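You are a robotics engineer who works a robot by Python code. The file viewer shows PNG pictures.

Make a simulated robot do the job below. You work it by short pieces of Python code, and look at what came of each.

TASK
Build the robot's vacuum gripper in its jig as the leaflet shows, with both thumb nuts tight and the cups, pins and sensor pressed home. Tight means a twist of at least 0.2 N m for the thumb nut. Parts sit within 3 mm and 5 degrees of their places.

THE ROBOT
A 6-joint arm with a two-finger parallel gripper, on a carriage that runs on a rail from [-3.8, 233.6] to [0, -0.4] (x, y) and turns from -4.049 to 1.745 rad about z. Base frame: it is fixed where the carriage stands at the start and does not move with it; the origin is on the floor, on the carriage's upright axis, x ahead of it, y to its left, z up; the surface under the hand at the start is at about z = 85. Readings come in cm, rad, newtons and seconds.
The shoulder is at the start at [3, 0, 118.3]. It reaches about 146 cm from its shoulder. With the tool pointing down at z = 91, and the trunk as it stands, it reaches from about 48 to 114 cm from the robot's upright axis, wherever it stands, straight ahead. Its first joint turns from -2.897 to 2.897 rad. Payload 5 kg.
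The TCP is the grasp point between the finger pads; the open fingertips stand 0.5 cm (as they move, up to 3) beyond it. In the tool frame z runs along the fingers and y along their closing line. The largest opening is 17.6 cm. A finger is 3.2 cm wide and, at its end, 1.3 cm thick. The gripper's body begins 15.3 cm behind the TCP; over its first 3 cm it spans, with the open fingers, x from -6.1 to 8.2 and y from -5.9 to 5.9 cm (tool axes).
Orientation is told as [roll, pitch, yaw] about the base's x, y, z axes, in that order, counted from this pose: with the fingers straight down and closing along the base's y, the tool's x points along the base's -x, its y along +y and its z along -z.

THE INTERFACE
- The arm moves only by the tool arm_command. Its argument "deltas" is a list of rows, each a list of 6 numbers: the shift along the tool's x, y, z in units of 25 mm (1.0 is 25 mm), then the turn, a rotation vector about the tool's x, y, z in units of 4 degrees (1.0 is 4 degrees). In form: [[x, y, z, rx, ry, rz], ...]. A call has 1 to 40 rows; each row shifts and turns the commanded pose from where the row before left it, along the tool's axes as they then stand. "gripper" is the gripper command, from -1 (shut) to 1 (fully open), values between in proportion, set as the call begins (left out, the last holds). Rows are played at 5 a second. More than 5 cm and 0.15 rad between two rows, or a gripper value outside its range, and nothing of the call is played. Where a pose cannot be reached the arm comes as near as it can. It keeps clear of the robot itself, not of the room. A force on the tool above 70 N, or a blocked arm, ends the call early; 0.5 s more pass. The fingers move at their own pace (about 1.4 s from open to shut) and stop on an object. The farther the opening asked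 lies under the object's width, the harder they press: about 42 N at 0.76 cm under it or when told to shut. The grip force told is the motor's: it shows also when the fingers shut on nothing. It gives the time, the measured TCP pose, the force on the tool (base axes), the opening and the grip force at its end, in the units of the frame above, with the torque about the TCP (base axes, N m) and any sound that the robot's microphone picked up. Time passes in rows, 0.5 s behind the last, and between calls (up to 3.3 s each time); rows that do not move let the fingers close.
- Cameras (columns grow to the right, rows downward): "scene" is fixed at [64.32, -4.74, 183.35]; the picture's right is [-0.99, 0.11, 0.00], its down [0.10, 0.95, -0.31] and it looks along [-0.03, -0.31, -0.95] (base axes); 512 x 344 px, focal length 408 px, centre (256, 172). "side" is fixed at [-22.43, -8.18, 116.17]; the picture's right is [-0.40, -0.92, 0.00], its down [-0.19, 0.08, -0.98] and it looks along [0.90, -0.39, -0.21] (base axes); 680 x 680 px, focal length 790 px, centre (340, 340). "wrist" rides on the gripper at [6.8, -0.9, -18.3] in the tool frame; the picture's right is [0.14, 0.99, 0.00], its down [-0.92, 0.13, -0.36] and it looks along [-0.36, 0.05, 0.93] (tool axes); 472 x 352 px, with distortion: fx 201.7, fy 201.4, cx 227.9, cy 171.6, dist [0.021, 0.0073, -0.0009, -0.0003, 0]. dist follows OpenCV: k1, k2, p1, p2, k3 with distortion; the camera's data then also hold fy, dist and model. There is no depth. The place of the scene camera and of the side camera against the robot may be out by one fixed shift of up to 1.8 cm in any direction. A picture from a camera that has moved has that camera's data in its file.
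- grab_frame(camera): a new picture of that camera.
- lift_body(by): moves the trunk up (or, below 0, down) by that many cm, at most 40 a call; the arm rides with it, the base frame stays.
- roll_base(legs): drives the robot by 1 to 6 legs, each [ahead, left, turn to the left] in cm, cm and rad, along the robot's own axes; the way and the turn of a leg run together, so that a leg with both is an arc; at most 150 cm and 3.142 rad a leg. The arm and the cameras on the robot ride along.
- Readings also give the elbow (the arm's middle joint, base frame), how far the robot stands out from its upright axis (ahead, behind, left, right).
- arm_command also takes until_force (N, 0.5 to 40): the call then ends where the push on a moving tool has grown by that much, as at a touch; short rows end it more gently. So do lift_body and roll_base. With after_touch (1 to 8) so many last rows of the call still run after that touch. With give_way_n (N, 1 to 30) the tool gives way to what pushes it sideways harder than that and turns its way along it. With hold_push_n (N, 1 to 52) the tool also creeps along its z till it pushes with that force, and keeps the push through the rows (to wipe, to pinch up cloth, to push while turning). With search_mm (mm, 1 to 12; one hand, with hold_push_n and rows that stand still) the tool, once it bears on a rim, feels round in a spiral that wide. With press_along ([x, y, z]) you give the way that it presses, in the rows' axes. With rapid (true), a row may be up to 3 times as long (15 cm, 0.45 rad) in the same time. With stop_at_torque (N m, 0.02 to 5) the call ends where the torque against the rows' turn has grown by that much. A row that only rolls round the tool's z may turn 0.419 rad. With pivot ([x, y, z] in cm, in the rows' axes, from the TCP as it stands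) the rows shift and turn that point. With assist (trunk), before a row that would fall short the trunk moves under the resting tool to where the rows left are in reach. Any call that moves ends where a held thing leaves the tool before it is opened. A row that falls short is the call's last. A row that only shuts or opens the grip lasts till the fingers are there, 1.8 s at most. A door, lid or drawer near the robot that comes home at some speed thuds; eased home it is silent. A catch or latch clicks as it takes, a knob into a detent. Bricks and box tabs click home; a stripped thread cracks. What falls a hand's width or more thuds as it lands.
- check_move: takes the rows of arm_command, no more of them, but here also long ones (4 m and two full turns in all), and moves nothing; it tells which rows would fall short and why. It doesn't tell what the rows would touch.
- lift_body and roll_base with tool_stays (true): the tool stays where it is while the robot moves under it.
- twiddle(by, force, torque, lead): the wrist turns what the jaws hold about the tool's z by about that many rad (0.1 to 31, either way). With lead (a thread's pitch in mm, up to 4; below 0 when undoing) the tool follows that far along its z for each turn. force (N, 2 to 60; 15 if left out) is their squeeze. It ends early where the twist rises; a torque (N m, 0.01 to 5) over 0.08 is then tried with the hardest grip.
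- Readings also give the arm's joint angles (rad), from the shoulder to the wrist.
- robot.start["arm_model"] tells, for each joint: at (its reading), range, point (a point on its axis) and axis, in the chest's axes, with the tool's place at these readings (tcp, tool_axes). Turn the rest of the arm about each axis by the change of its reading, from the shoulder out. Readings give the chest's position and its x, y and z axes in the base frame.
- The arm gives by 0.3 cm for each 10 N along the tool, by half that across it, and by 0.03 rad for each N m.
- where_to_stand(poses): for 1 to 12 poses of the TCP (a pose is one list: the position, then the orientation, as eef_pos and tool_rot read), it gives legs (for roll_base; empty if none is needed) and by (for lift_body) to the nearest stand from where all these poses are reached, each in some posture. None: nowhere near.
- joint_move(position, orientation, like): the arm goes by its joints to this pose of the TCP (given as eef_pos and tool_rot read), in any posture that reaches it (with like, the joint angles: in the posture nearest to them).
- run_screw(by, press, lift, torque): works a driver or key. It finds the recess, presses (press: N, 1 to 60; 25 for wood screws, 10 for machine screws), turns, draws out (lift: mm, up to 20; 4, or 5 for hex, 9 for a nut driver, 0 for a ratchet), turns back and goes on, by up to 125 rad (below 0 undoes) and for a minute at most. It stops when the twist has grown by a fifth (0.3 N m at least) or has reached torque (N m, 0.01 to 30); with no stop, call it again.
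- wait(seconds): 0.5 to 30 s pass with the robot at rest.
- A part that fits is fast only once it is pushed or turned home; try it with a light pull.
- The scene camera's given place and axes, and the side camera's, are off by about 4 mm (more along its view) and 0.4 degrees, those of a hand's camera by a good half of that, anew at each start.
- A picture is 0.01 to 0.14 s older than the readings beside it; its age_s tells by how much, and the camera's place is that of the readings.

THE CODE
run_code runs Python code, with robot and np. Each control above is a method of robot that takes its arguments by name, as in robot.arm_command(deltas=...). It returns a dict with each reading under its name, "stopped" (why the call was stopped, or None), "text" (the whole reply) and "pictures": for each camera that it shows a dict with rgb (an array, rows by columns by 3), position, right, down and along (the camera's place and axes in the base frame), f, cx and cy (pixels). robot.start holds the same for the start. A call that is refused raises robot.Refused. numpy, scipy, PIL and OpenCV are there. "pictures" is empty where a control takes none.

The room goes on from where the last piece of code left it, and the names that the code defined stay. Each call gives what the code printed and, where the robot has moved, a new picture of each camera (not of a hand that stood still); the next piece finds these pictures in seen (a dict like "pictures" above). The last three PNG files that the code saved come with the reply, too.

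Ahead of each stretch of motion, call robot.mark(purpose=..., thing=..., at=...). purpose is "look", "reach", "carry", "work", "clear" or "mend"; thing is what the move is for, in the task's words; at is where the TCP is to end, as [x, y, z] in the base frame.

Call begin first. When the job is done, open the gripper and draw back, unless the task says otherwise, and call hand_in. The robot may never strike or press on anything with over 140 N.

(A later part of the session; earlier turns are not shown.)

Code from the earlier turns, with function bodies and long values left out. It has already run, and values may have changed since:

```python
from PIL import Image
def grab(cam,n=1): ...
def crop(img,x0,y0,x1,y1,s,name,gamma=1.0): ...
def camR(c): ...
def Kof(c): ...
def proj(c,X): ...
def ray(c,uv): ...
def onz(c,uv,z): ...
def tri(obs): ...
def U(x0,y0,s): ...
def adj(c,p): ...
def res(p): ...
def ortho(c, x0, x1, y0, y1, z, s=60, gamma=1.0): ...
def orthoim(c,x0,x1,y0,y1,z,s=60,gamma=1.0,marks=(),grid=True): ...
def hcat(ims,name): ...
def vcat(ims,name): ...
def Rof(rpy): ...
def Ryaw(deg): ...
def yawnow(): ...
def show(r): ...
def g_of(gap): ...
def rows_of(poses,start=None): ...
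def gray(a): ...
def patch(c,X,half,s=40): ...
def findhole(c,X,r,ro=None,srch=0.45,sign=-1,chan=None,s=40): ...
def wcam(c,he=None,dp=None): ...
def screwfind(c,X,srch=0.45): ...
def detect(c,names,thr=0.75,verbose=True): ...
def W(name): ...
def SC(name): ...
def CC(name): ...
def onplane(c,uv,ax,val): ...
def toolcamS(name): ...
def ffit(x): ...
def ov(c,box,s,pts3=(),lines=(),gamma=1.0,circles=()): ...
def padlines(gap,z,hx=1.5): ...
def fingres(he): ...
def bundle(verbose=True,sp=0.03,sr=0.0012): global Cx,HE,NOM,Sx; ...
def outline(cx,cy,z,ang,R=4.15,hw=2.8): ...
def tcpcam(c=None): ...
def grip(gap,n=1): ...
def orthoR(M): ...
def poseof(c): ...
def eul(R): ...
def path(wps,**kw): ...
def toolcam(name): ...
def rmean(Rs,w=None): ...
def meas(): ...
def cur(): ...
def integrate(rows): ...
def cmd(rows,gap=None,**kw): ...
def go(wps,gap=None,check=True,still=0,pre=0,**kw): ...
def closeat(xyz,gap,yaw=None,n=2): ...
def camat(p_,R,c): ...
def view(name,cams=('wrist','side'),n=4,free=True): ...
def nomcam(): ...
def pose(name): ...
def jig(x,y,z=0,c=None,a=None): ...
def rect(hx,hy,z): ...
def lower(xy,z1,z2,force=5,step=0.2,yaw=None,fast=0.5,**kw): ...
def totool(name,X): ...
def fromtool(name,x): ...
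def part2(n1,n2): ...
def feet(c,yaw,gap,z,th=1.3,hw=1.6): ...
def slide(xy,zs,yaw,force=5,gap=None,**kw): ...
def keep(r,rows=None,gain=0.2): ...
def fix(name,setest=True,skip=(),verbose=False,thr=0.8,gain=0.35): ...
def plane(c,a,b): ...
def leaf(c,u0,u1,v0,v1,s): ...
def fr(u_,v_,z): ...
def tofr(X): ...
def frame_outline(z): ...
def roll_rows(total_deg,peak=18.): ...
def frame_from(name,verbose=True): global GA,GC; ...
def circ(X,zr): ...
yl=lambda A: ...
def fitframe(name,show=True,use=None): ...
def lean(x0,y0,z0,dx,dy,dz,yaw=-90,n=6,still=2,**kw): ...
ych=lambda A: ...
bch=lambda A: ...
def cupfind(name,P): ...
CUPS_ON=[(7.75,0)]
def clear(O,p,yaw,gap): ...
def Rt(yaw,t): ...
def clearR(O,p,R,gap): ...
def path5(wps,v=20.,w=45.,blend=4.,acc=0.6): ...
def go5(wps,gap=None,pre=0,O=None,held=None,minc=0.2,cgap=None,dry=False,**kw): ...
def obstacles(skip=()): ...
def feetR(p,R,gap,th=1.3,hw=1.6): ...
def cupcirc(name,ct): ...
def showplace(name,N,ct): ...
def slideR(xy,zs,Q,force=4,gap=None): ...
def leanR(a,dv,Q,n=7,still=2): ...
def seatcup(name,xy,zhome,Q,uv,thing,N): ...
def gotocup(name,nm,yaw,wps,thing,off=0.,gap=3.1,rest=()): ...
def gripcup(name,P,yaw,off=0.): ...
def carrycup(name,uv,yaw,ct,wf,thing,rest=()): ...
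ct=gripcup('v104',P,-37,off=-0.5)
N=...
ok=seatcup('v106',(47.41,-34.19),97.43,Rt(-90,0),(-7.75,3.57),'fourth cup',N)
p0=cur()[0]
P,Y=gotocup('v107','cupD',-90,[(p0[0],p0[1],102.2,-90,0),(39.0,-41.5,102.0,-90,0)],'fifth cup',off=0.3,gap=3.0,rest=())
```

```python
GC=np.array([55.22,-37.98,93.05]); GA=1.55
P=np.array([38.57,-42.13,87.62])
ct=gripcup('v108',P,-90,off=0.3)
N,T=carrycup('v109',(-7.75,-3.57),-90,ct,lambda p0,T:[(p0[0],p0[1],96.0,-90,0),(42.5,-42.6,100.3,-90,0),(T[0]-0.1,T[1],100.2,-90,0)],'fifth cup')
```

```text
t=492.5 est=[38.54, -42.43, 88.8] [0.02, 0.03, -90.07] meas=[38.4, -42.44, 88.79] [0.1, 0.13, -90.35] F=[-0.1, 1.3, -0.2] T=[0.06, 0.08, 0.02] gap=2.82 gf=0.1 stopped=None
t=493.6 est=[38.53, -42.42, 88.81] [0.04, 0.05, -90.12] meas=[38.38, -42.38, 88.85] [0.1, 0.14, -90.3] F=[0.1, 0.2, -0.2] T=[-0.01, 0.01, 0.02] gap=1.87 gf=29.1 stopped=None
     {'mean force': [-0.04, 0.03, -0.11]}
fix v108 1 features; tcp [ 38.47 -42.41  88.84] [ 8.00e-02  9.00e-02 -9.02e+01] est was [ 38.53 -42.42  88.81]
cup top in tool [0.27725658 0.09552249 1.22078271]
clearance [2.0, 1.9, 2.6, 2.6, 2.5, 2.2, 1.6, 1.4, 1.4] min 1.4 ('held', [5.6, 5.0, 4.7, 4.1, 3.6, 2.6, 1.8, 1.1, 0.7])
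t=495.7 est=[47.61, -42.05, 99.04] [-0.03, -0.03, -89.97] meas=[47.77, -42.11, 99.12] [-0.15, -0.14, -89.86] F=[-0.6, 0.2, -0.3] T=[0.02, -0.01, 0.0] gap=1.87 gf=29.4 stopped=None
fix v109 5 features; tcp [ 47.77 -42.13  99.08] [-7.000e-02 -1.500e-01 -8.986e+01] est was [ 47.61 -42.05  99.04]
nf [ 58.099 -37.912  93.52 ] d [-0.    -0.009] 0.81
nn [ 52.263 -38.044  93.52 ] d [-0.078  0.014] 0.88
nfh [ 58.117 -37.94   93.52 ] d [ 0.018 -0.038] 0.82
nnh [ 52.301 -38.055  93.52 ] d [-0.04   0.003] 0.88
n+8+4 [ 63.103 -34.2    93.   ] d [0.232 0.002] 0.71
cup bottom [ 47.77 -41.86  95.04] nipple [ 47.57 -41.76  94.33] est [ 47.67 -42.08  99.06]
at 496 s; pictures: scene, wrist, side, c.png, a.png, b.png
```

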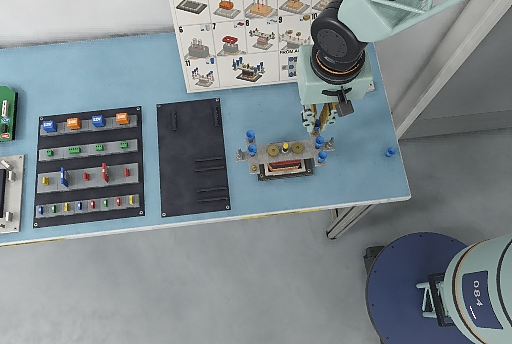

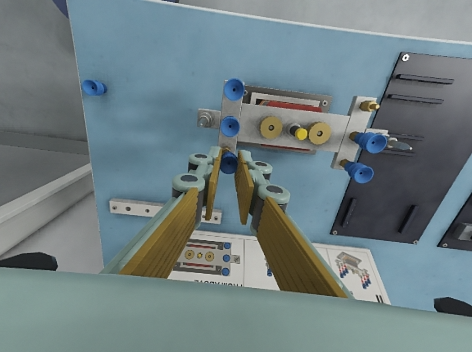

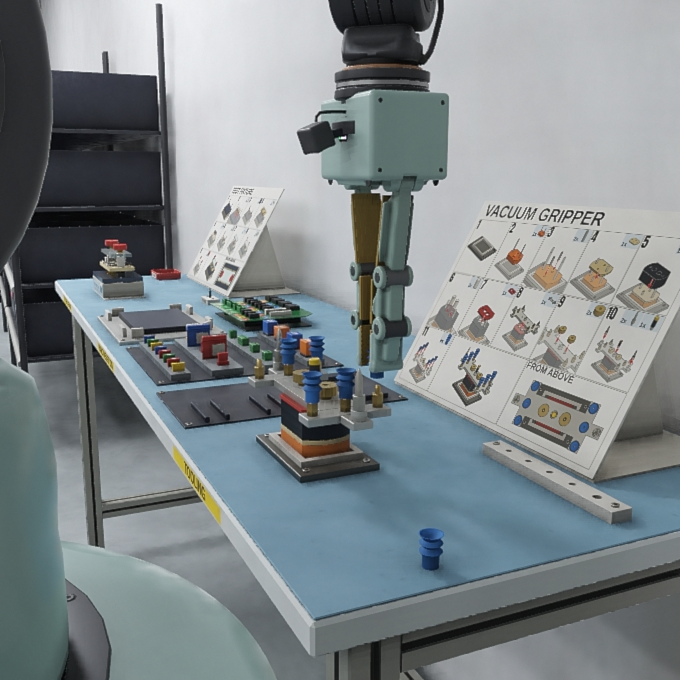

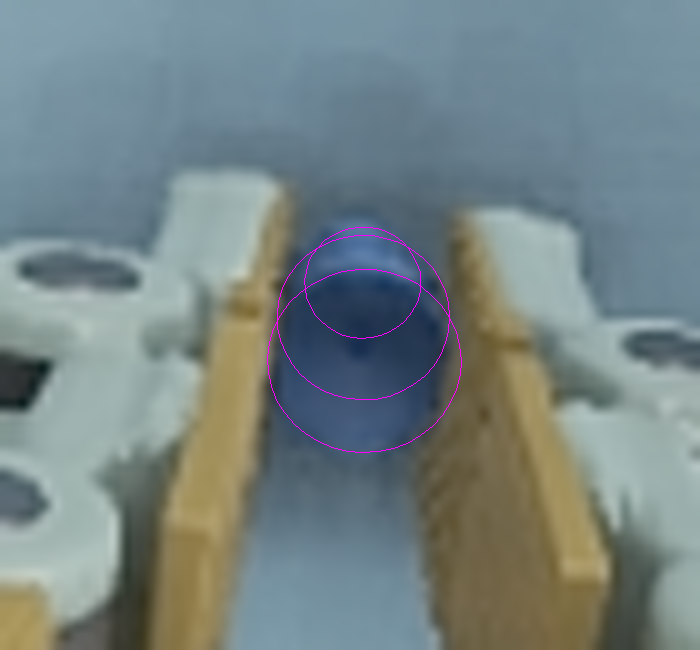

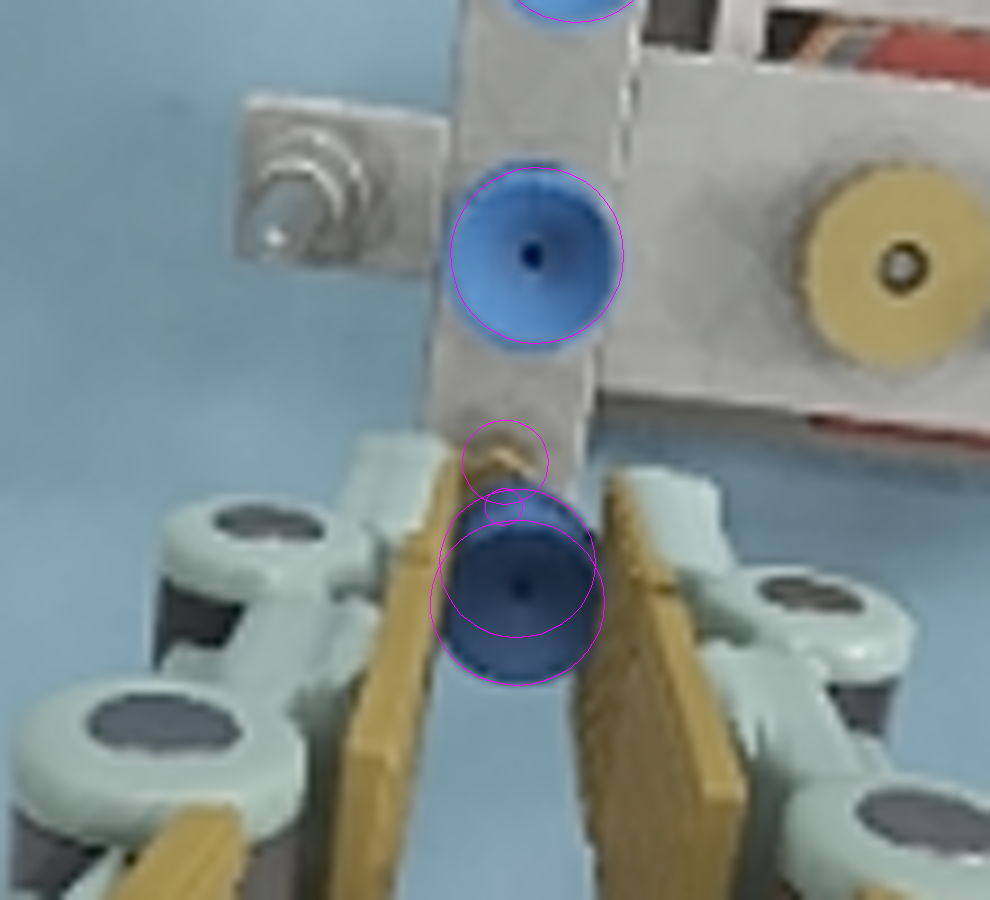

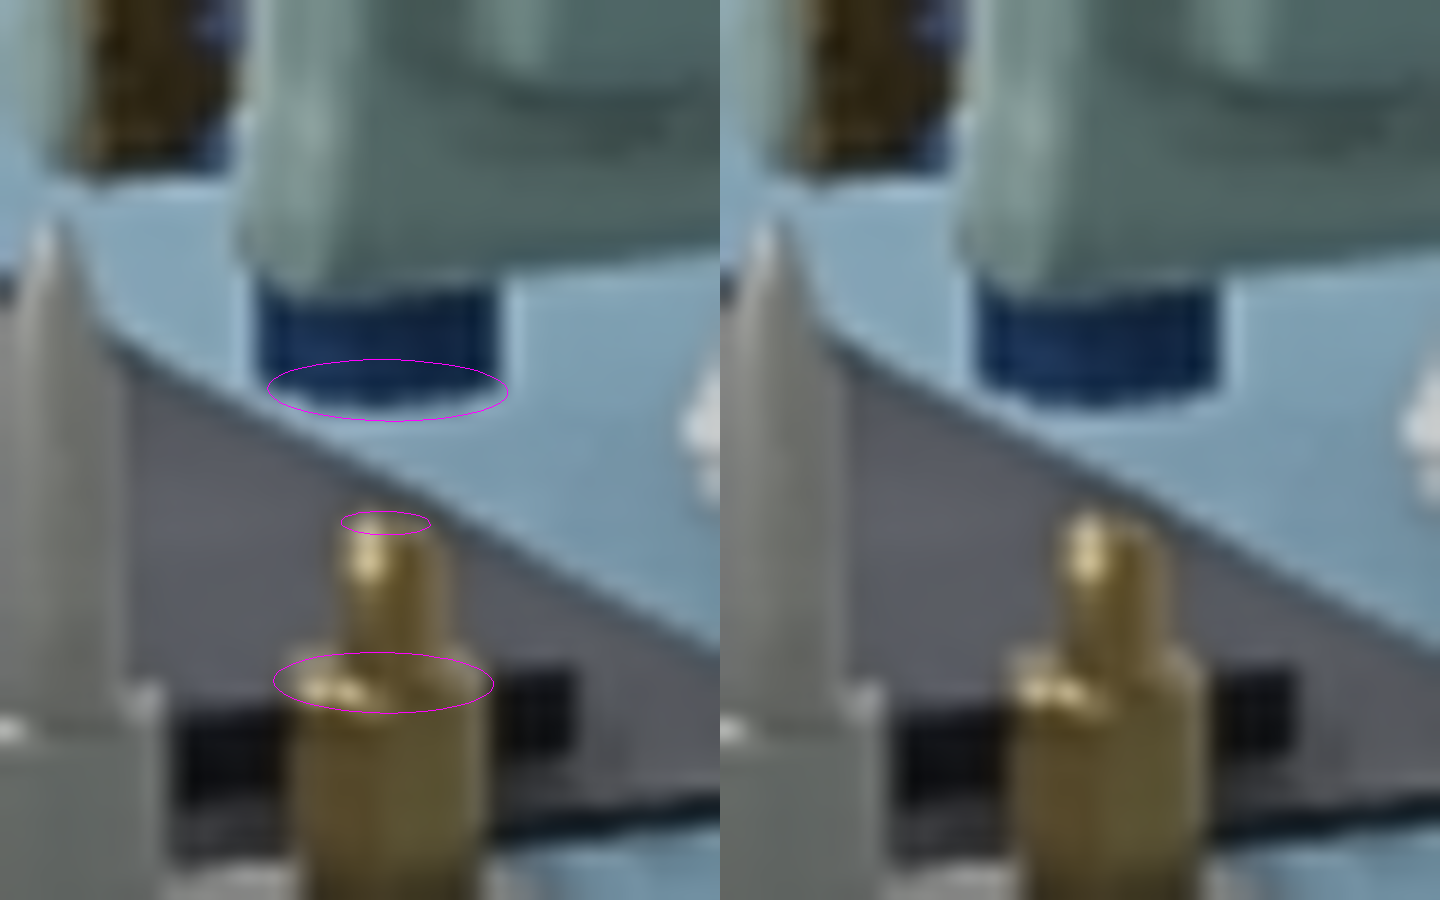

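```python
ok=seatcup('v110',(47.50,-42.06),97.42,Rt(-90,0),(-7.75,-3.57),'fifth cup',N); print(ok)
ov(SC('v110c' if ok else 'v110a'),(240,325,420,485),6).save('b.png')
```

```text
t=498.4 est=[47.5, -42.06, 98.14] [0.0, 0.0, -90.0] meas=[47.49, -41.87, 98.14] [-0.06, -0.25, -89.78] F=[-0.3, 0.4, 0.9] T=[-0.02, 0.0, -0.02] gap=1.87 gf=28.3 stopped=stopped in row 10: the force on the tool changed by as much as was ask
t=500.3 est=[47.74, -41.94, 96.97] [0.0, 0.0, -90.0] meas=[47.44, -42.02, 97.5] [-0.3, -0.29, -89.84] F=[-7.0, -4.2, 18.5] T=[0.0, 0.28, 0.0] gap=1.87 gf=28.5 stopped=None
     {'mean force': [-7.35, -3.32, 17.9], 'heard': 'snap'}
t=501.4 est=[47.55, -42.03, 97.72] [0.0, 0.0, -90.0] meas=[47.46, -41.86, 97.5] [-0.0, -0.28, -89.89] F=[0.3, -0.2, -2.7] T=[0.02, 0.01, 0.0] gap=1.87 gf=29.1 stopped=None
     {'mean force': [1.2, -0.45, -3.25]}
True
at 501 s; pictures: scene, wrist, side, a.png, b.png
```

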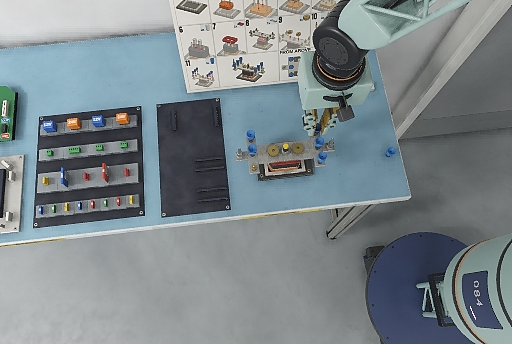

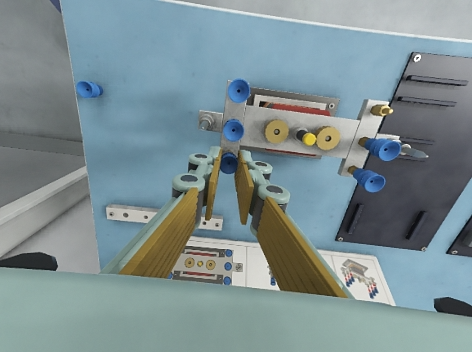

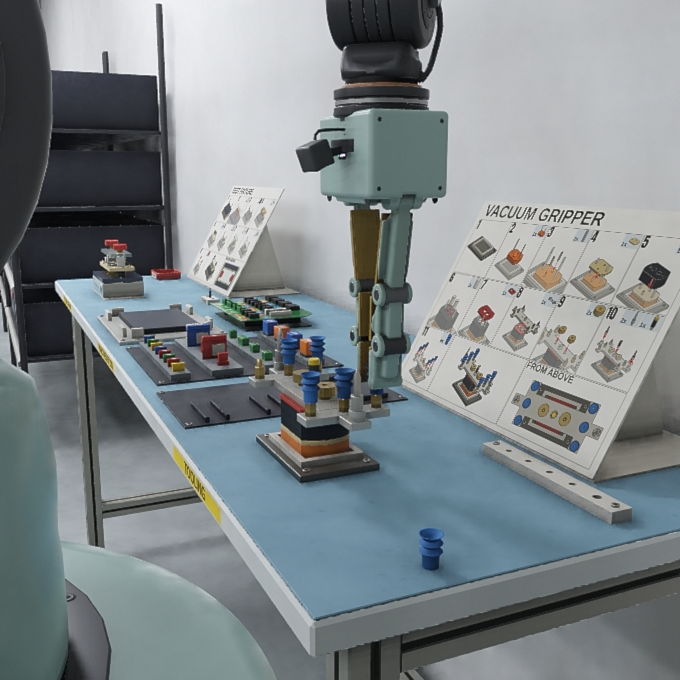

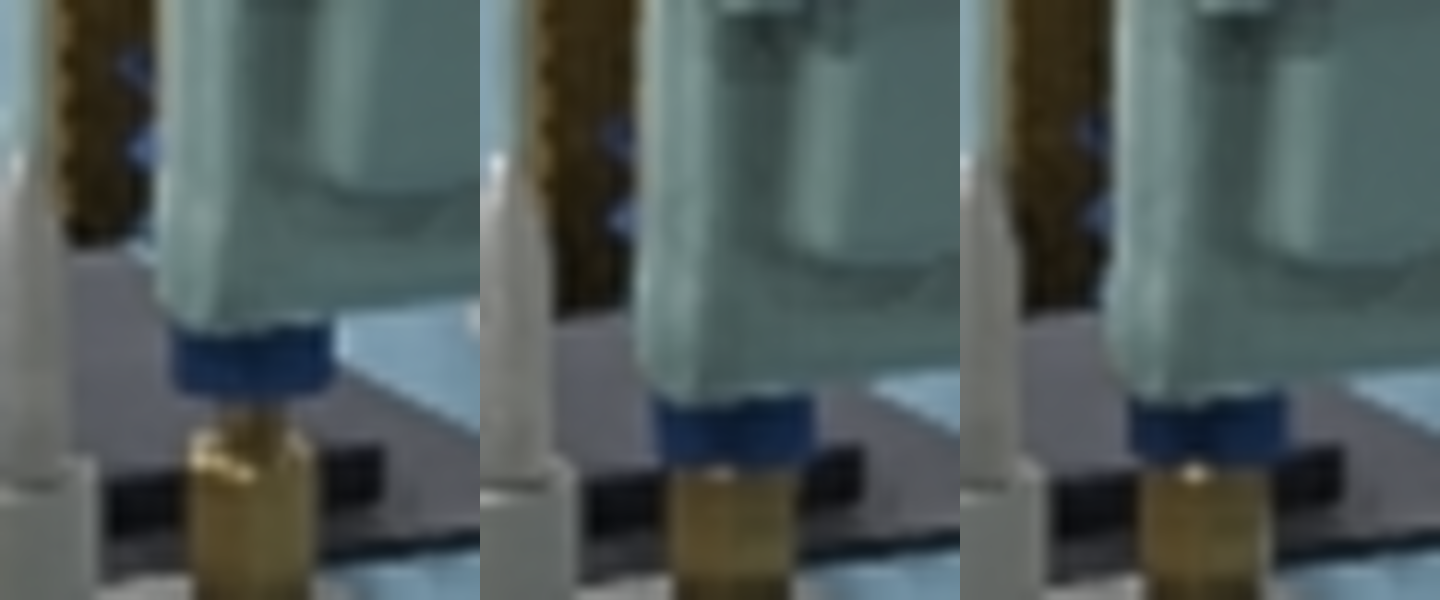

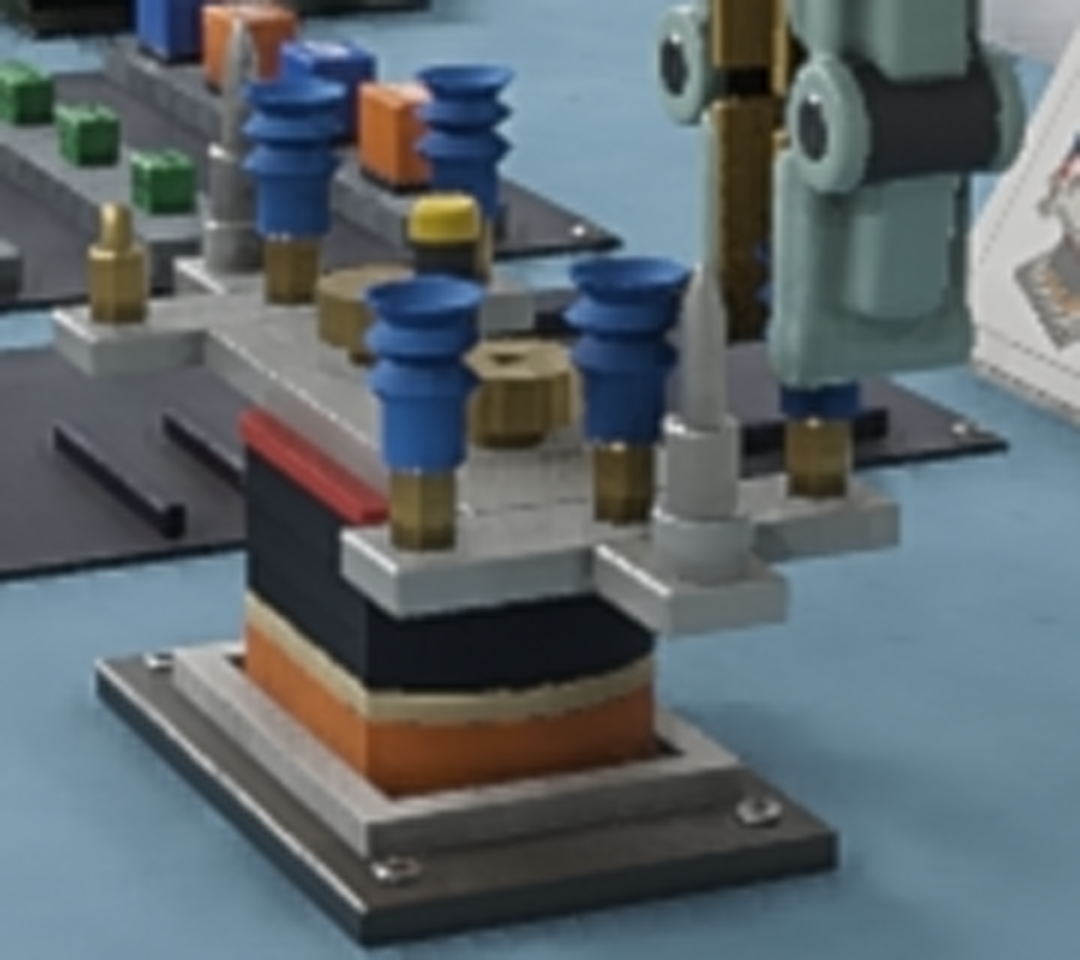

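```python
CUPS_ON.append((-7.75,-3.57)); p0=cur()[0]
GC=np.array([55.23,-37.94,93.05]); GA=0.7
Gt=np.array([28.25,-36.8,88.8])
print(robot.check_move(deltas=rows_of(path5([(p0[0],p0[1],101.5,-90,0),(33,-39,100,-90,0),(*Gt[:2],95,-90,0),(*Gt,-90,0)])))['text'][:400])
robot.mark(purpose='clear',thing='fifth cup',at=[float(p0[0]),float(p0[1]),100.8])
P,Y=gotocup('v111','cupE',-90,[(p0[0],p0[1],101.8,-90,0),(35.0,-40.0,100.5,-90,0)],'sixth cup',off=-0.3,gap=3.0,rest=())
o=fitframe('v111')
```

```text
every row is in reach
clearance [0.5, 1.2, 2.2, 1.6, 4.5, 7.3, 9.7, 11.2, 11.1, 11.1] min 0.47 
t=504.3 est=[28.2, -36.79, 91.54] [-0.02, -0.03, -89.96] meas=[28.03, -36.75, 91.72] [-0.09, -0.13, -89.81] F=[0.4, 0.3, 0.0] T=[-0.03, -0.02, 0.02] gap=3.03 gf=0.1 stopped=None
fix v111 2 features; tcp [ 28.14 -36.76  91.66] [-7.00e-02 -1.10e-01 -8.98e+01] est was [ 28.2  -36.79  91.54]
rim [ 28.205 -37.052  87.62 ] 0.84 hole [ 28.273 -37.133  86.9  ] 0.57
at 504 s; pictures: scene, wrist, side, a.png, b.png
```

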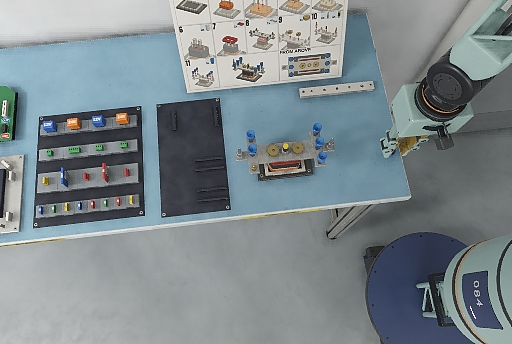

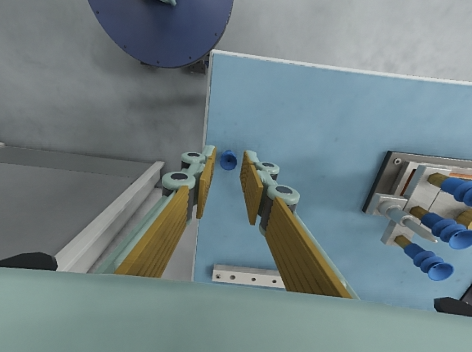

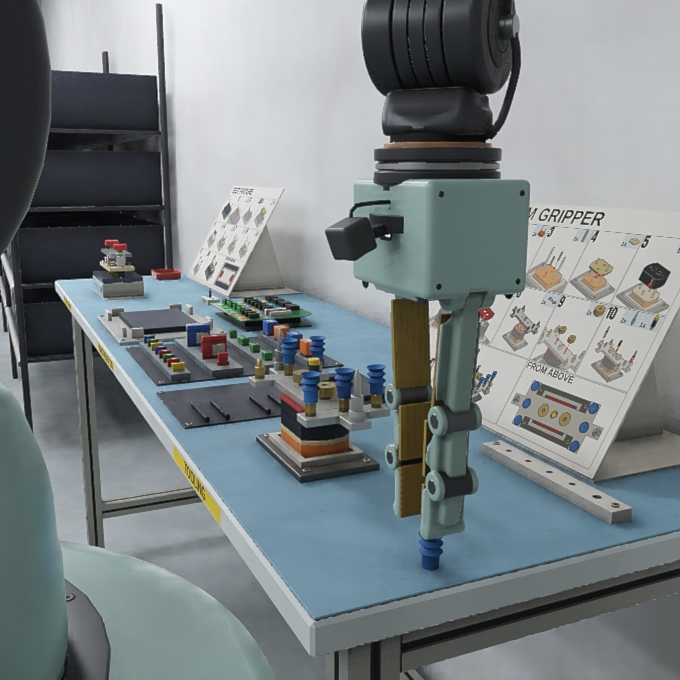

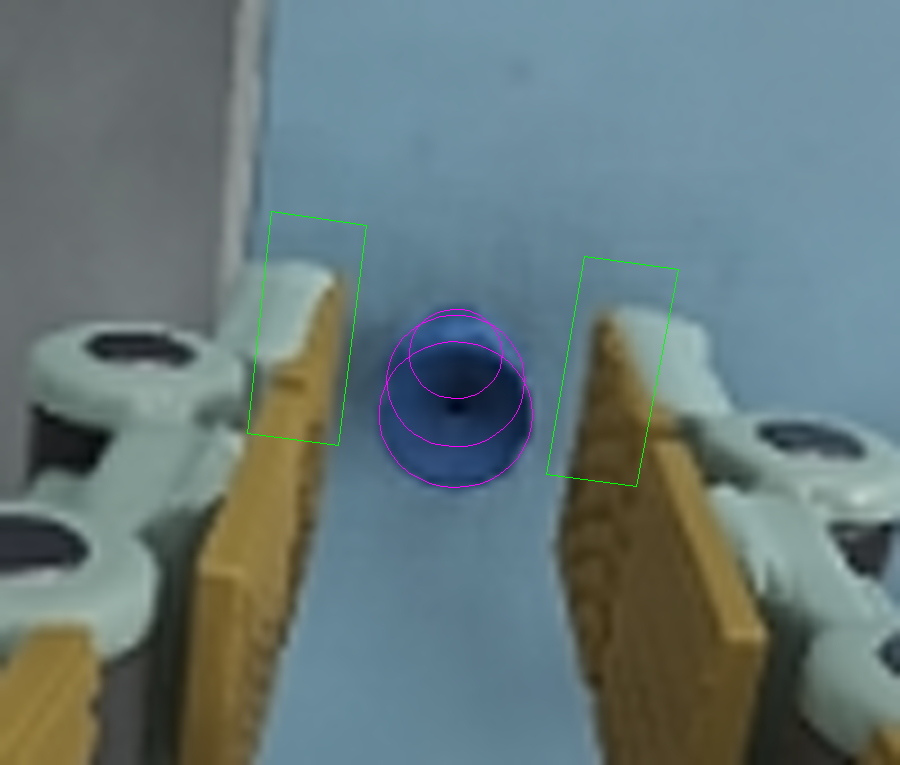

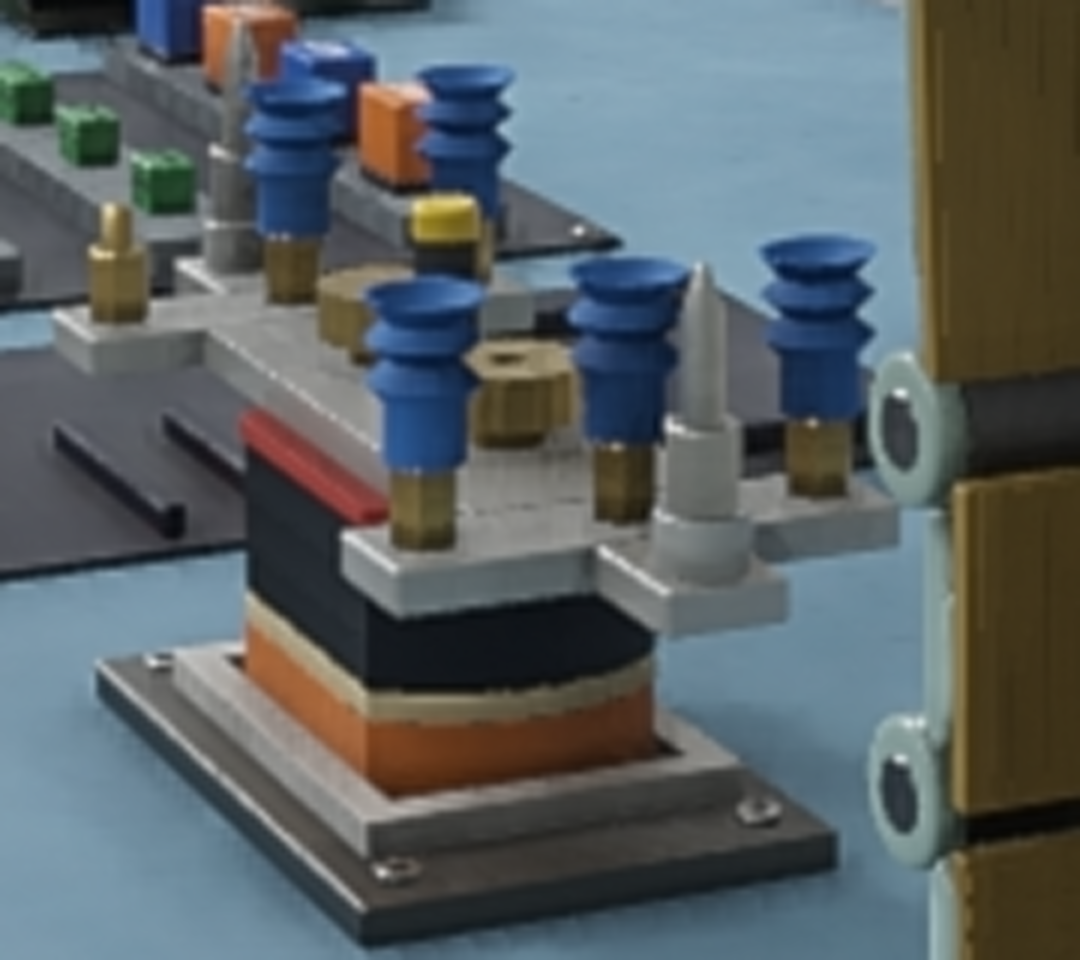

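```python
P=np.array([28.24,-37.09,87.62])
ct=gripcup('v112',P,-90,off=-0.3)
N,T=carrycup('v113',(7.75,3.57),-90,ct,lambda p0,T:[(p0[0],p0[1],92.5,-90,0),(40,-33.0,101.8,-90,0),(55,-32.6,101.5,-90,0),(T[0],T[1],100.4,-90,0)],'sixth cup')
```

```text
t=505.4 est=[28.2, -36.75, 88.77] [-0.02, 0.04, -90.07] meas=[28.06, -36.59, 88.64] [-0.1, 0.19, -90.35] F=[0.9, -0.2, 0.1] T=[0.03, 0.0, 0.04] gap=2.81 gf=0.0 stopped=None
t=506.4 est=[28.21, -36.75, 88.75] [-0.02, 0.06, -90.01] meas=[28.1, -36.58, 88.69] [-0.01, 0.17, -89.79] F=[-1.3, -0.3, 0.0] T=[-0.01, 0.02, 0.02] gap=1.86 gf=28.1 stopped=None
     {'mean force': [-0.08, -0.57, -0.05]}
fix v112 2 features; tcp [ 28.18 -36.62  88.67] [-2.000e-02  1.400e-01 -8.986e+01] est was [ 28.21 -36.75  88.75]
cup top in tool [-0.47392435  0.05527836  1.04820619]
clearance [11.4, 11.7, 10.7, 8.8, 6.6, 5.3, 3.9, 2.8, 2.4, 2.3, 3.0, 3.8, 2.9, 1.9, 1.6, 1.6] min 1.59 ('held', [14.6, 14.3, 13.1, 10.7, 8.4, 7.0, 5.2, 3.2, 1.6, 1.6, 3.7, 3.5, 3.6, 1.9, 1.2, 0.7])
t=510.1 est=[62.93, -33.83, 98.82] [0.01, -0.03, -89.97] meas=[62.88, -33.96, 98.7] [0.03, -0.16, -89.85] F=[-0.1, -0.2, 0.0] T=[-0.05, 0.01, -0.01] gap=1.86 gf=28.7 stopped=None
fix v113 4 features; tcp [ 62.91 -33.92  98.69] [-2.000e-02 -9.000e-02 -8.989e+01] est was [ 62.93 -33.83  98.82]
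nn [ 52.304 -37.91   93.52 ] d [-0.046  0.065] 0.82
nnh [ 52.246 -37.977  93.52 ] d [-0.104 -0.002] 0.93
cup bottom [ 62.92 -34.4   94.82] nipple [ 62.94 -34.28  94.33] est [ 62.92 -33.86  98.77]
at 510 s; pictures: scene, wrist, side, c.png, a.png, b.png
```

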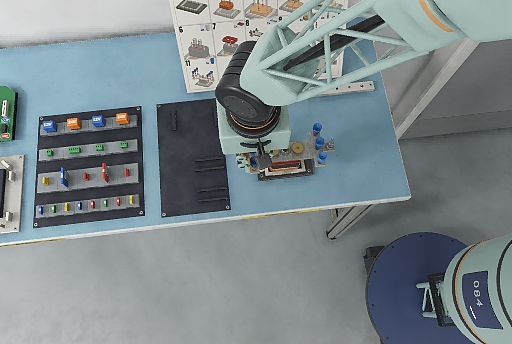

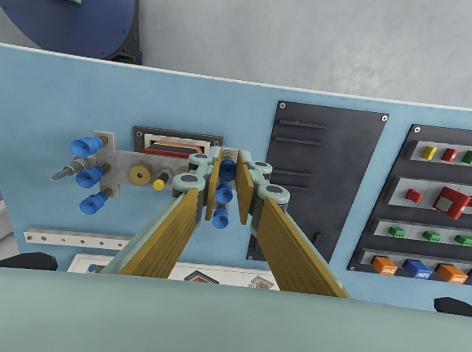

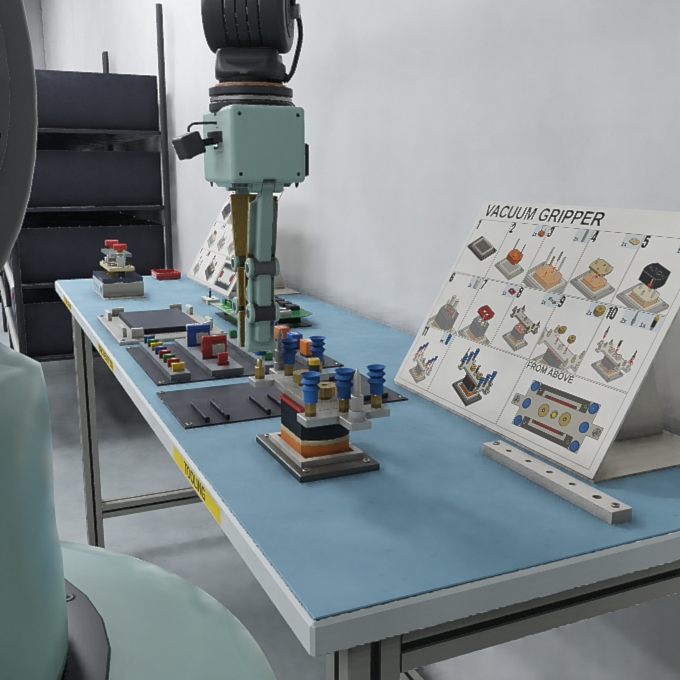

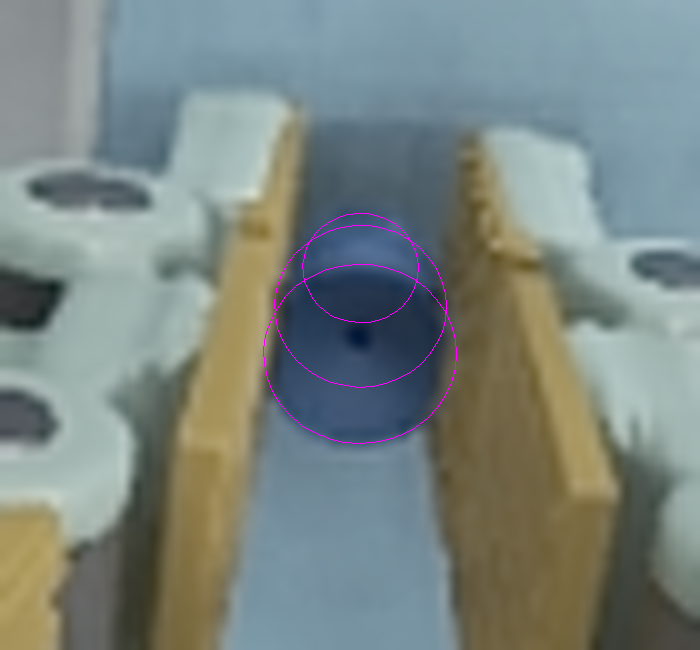

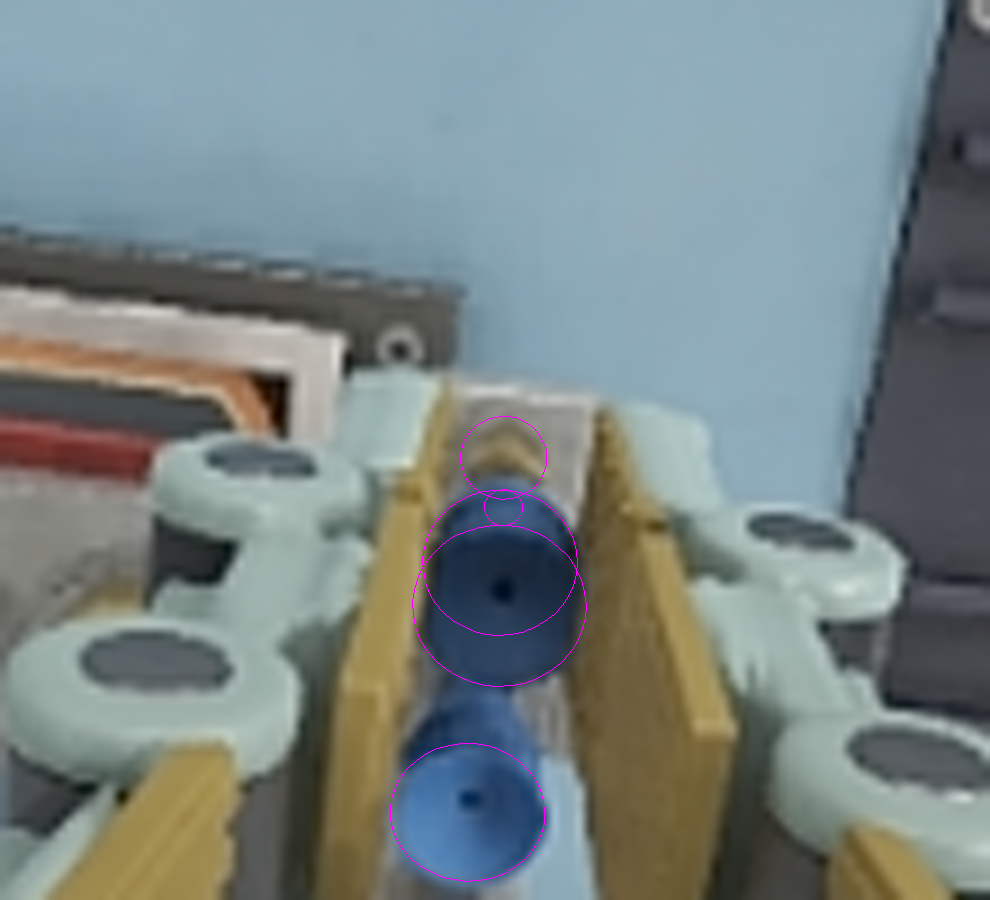

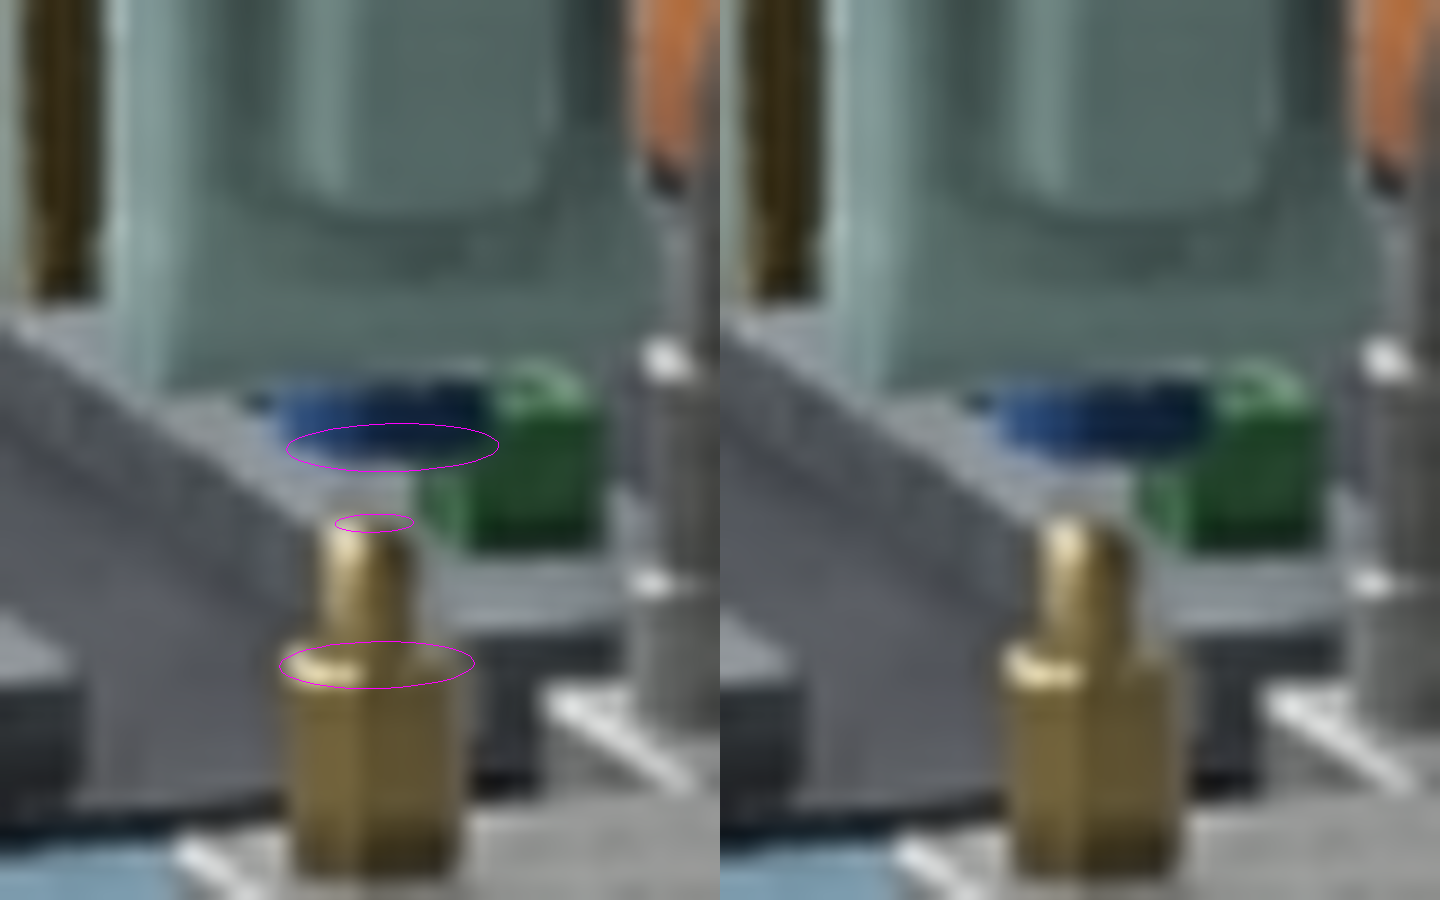

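```python
ok=seatcup('v114',(62.93,-33.78),97.27,Rt(-90,0),(7.75,1.8),'sixth cup',N); print(ok)
vcat([ov(SC(n),(240,325,420,485),4) for n in('v113','v114c' if ok else 'v114a')],'b.png')
```

```text
t=512.5 est=[62.93, -33.78, 97.83] [0.0, -0.0, -90.0] meas=[62.9, -33.77, 97.83] [-0.05, -0.17, -89.86] F=[-0.2, -0.8, -1.1] T=[-0.01, 0.0, 0.03] gap=1.86 gf=28.7 stopped=stopped in row 9: the force on the tool changed by as much as was aske
t=514.4 est=[62.69, -33.84, 96.82] [0.0, 0.0, -90.0] meas=[62.85, -33.85, 97.2] [0.2, -0.16, -89.85] F=[2.7, 2.3, 9.6] T=[-0.02, -0.05, 0.03] gap=1.86 gf=27.9 stopped=None
     {'mean force': [2.41, 0.93, 9.47], 'heard': 'snap'}
t=515.5 est=[62.88, -33.79, 97.29] [0.0, 0.0, -90.0] meas=[62.84, -33.68, 97.3] [-0.34, -0.13, -89.9] F=[-2.4, -2.4, -2.5] T=[-0.01, 0.1, -0.03] gap=1.86 gf=28.5 stopped=None
     {'mean force': [-2.09, -1.11, -2.51]}
True
at 516 s; pictures: scene, wrist, side, a.png, b.png
```

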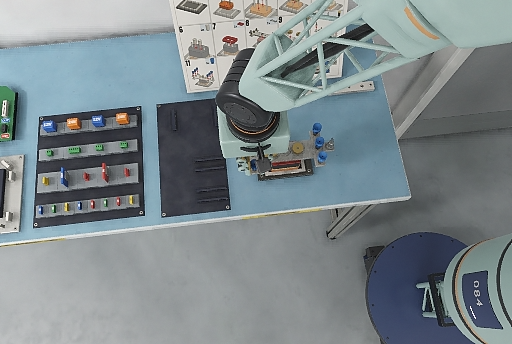

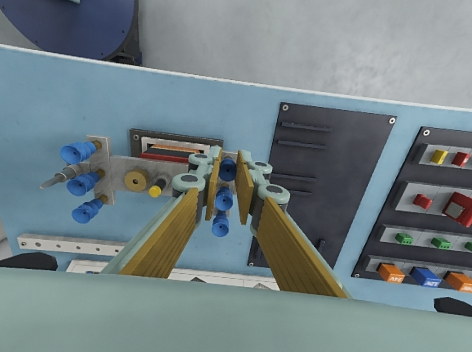

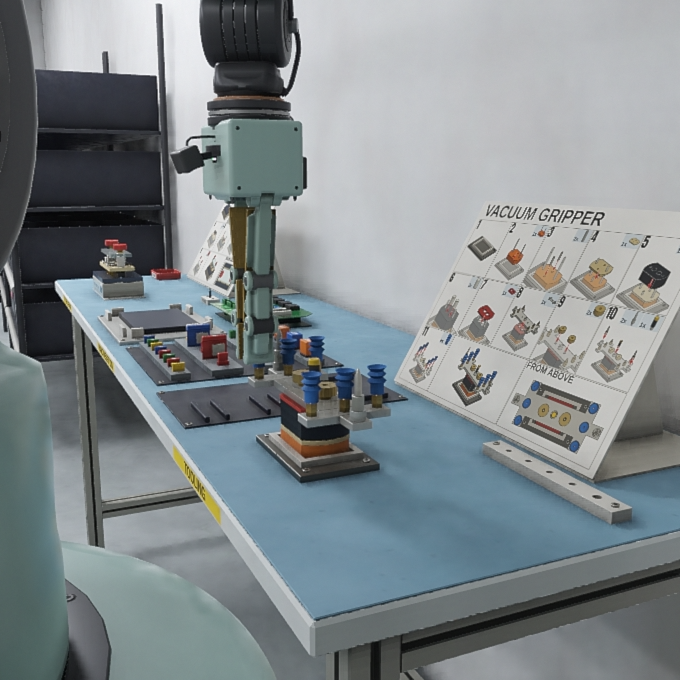

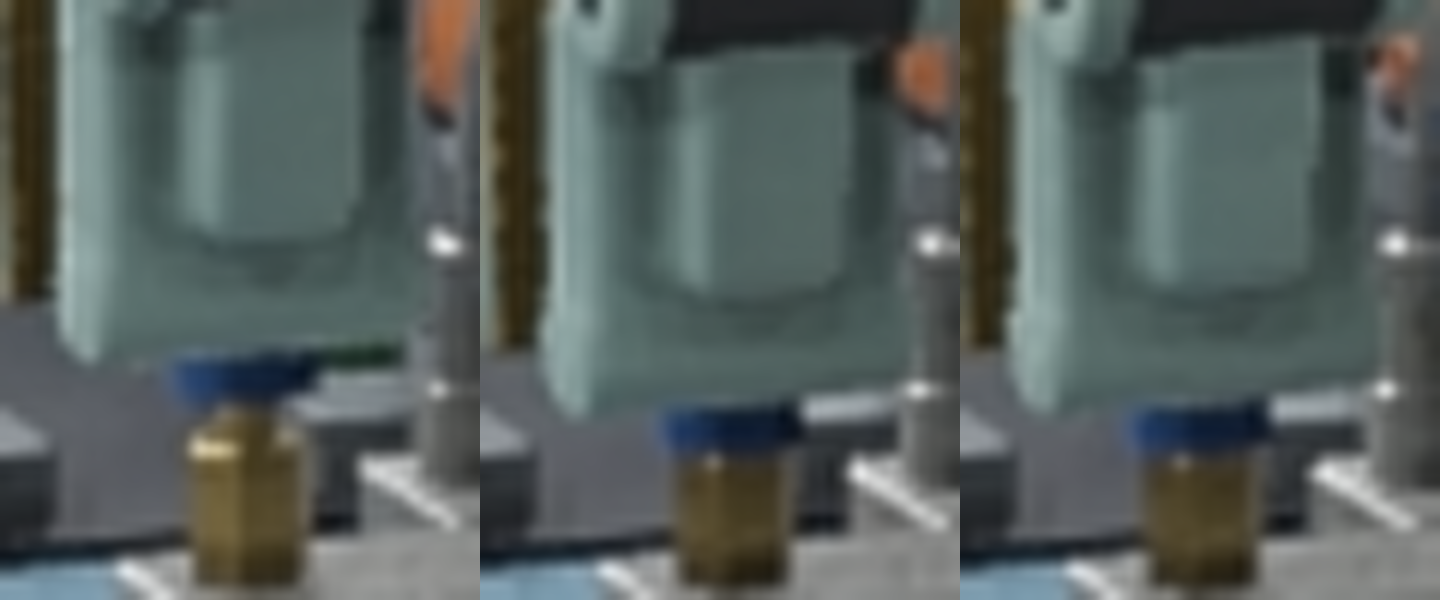

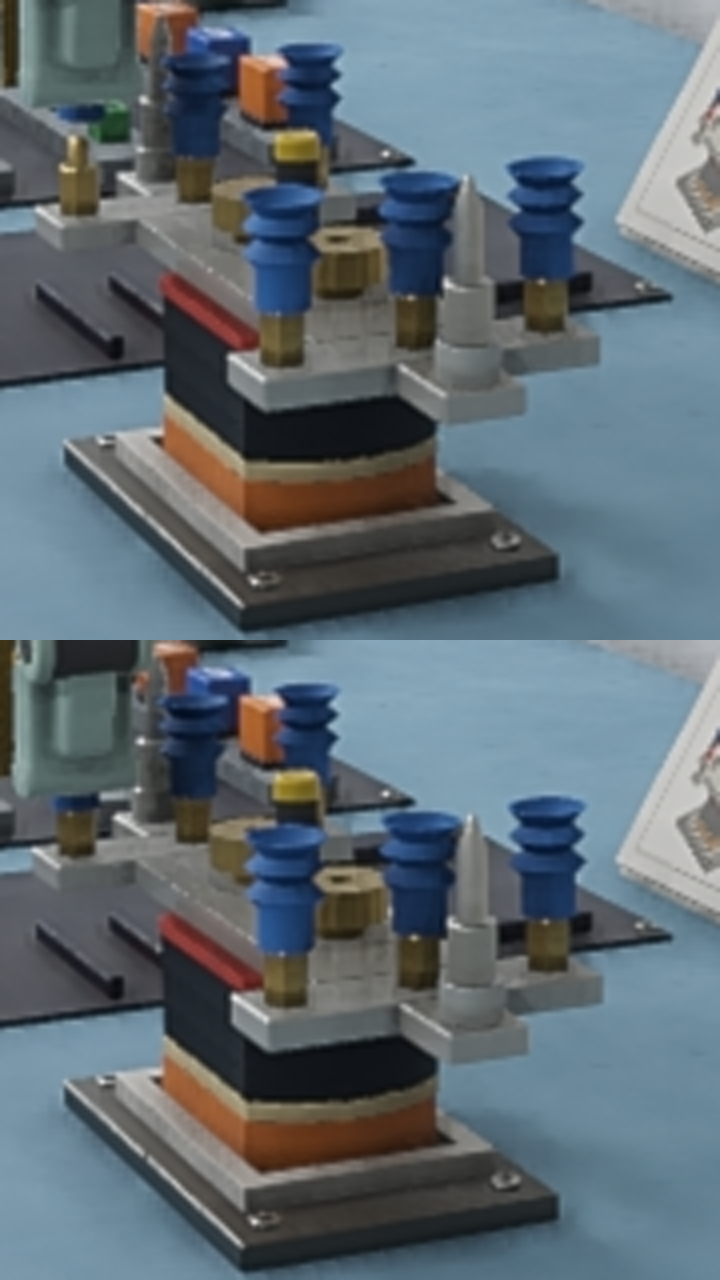

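```python
CUPS_ON.append((7.75,3.57)); p0=cur()[0]
robot.mark(purpose='clear',thing='vacuum gripper',at=[47.0,-44.0,112.0])
r=go5([(p0[0],p0[1]+0.2,105.5,-90,0),(47,-44,112,-90,0)],gap=7.0,pre=1,O=obstacles())
d=view('v115',cams=('wrist','side','scene'),n=8); fix('v115')
o=fitframe('v115')
c=W('v115'); q=proj(c,fr(0,0,93))[0].astype(int)
ov(c,(max(0,q[0]-95),max(0,q[1]-55),q[0]+95,q[1]+55),7).save('a.png')
s=SC('v115')
circs=[(fr(u,v,96.22),1.0) for u,v in CUPS_ON]+[(fr(0,0,95.65),0.62)]
hcat([ov(s,(240,320,400,485),5,circles=circs,pts3=[fr(u,0,97.05) for u in(-10.755,10.755)]),ov(s,(445,335,615,460),5)],'b.png')
c=CC('v115'); Image.fromarray(np.clip(np.asarray(c['rgb']),0,255).astype(np.uint8)).resize((1280,860),Image.BICUBIC).save('c.png')
```

```text
clearance [1.9, 2.2, 3.7, 6.1, 8.1, 9.7, 10.3, 11.4, 12.3, 12.6] min 1.63 
t=519.0 est=[47.02, -44.0, 112.01] [0.02, -0.02, -89.99] meas=[47.12, -44.02, 112.07] [0.1, -0.09, -89.94] F=[-0.3, -1.2, 0.3] T=[0.01, 0.0, 0.02] gap=6.97 gf=0.1 stopped=None
fix v115 6 features; tcp [ 47.19 -44.02 112.03] [ 1.500e-01 -6.000e-02 -8.994e+01] est was [ 47.02 -44.   112.01]
nf [ 58.073 -37.842  93.52 ] d [-0.037  0.063] 0.86
nn [ 52.283 -37.959  93.52 ] d [-0.067  0.017] 0.87
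nfh [ 58.147 -37.838  93.52 ] d [0.037 0.067] 0.86
nnh [ 52.304 -37.951  93.52 ] d [-0.046  0.024] 0.92
at 519 s; pictures: scene, wrist, side, a.png, b.png, c.png
```

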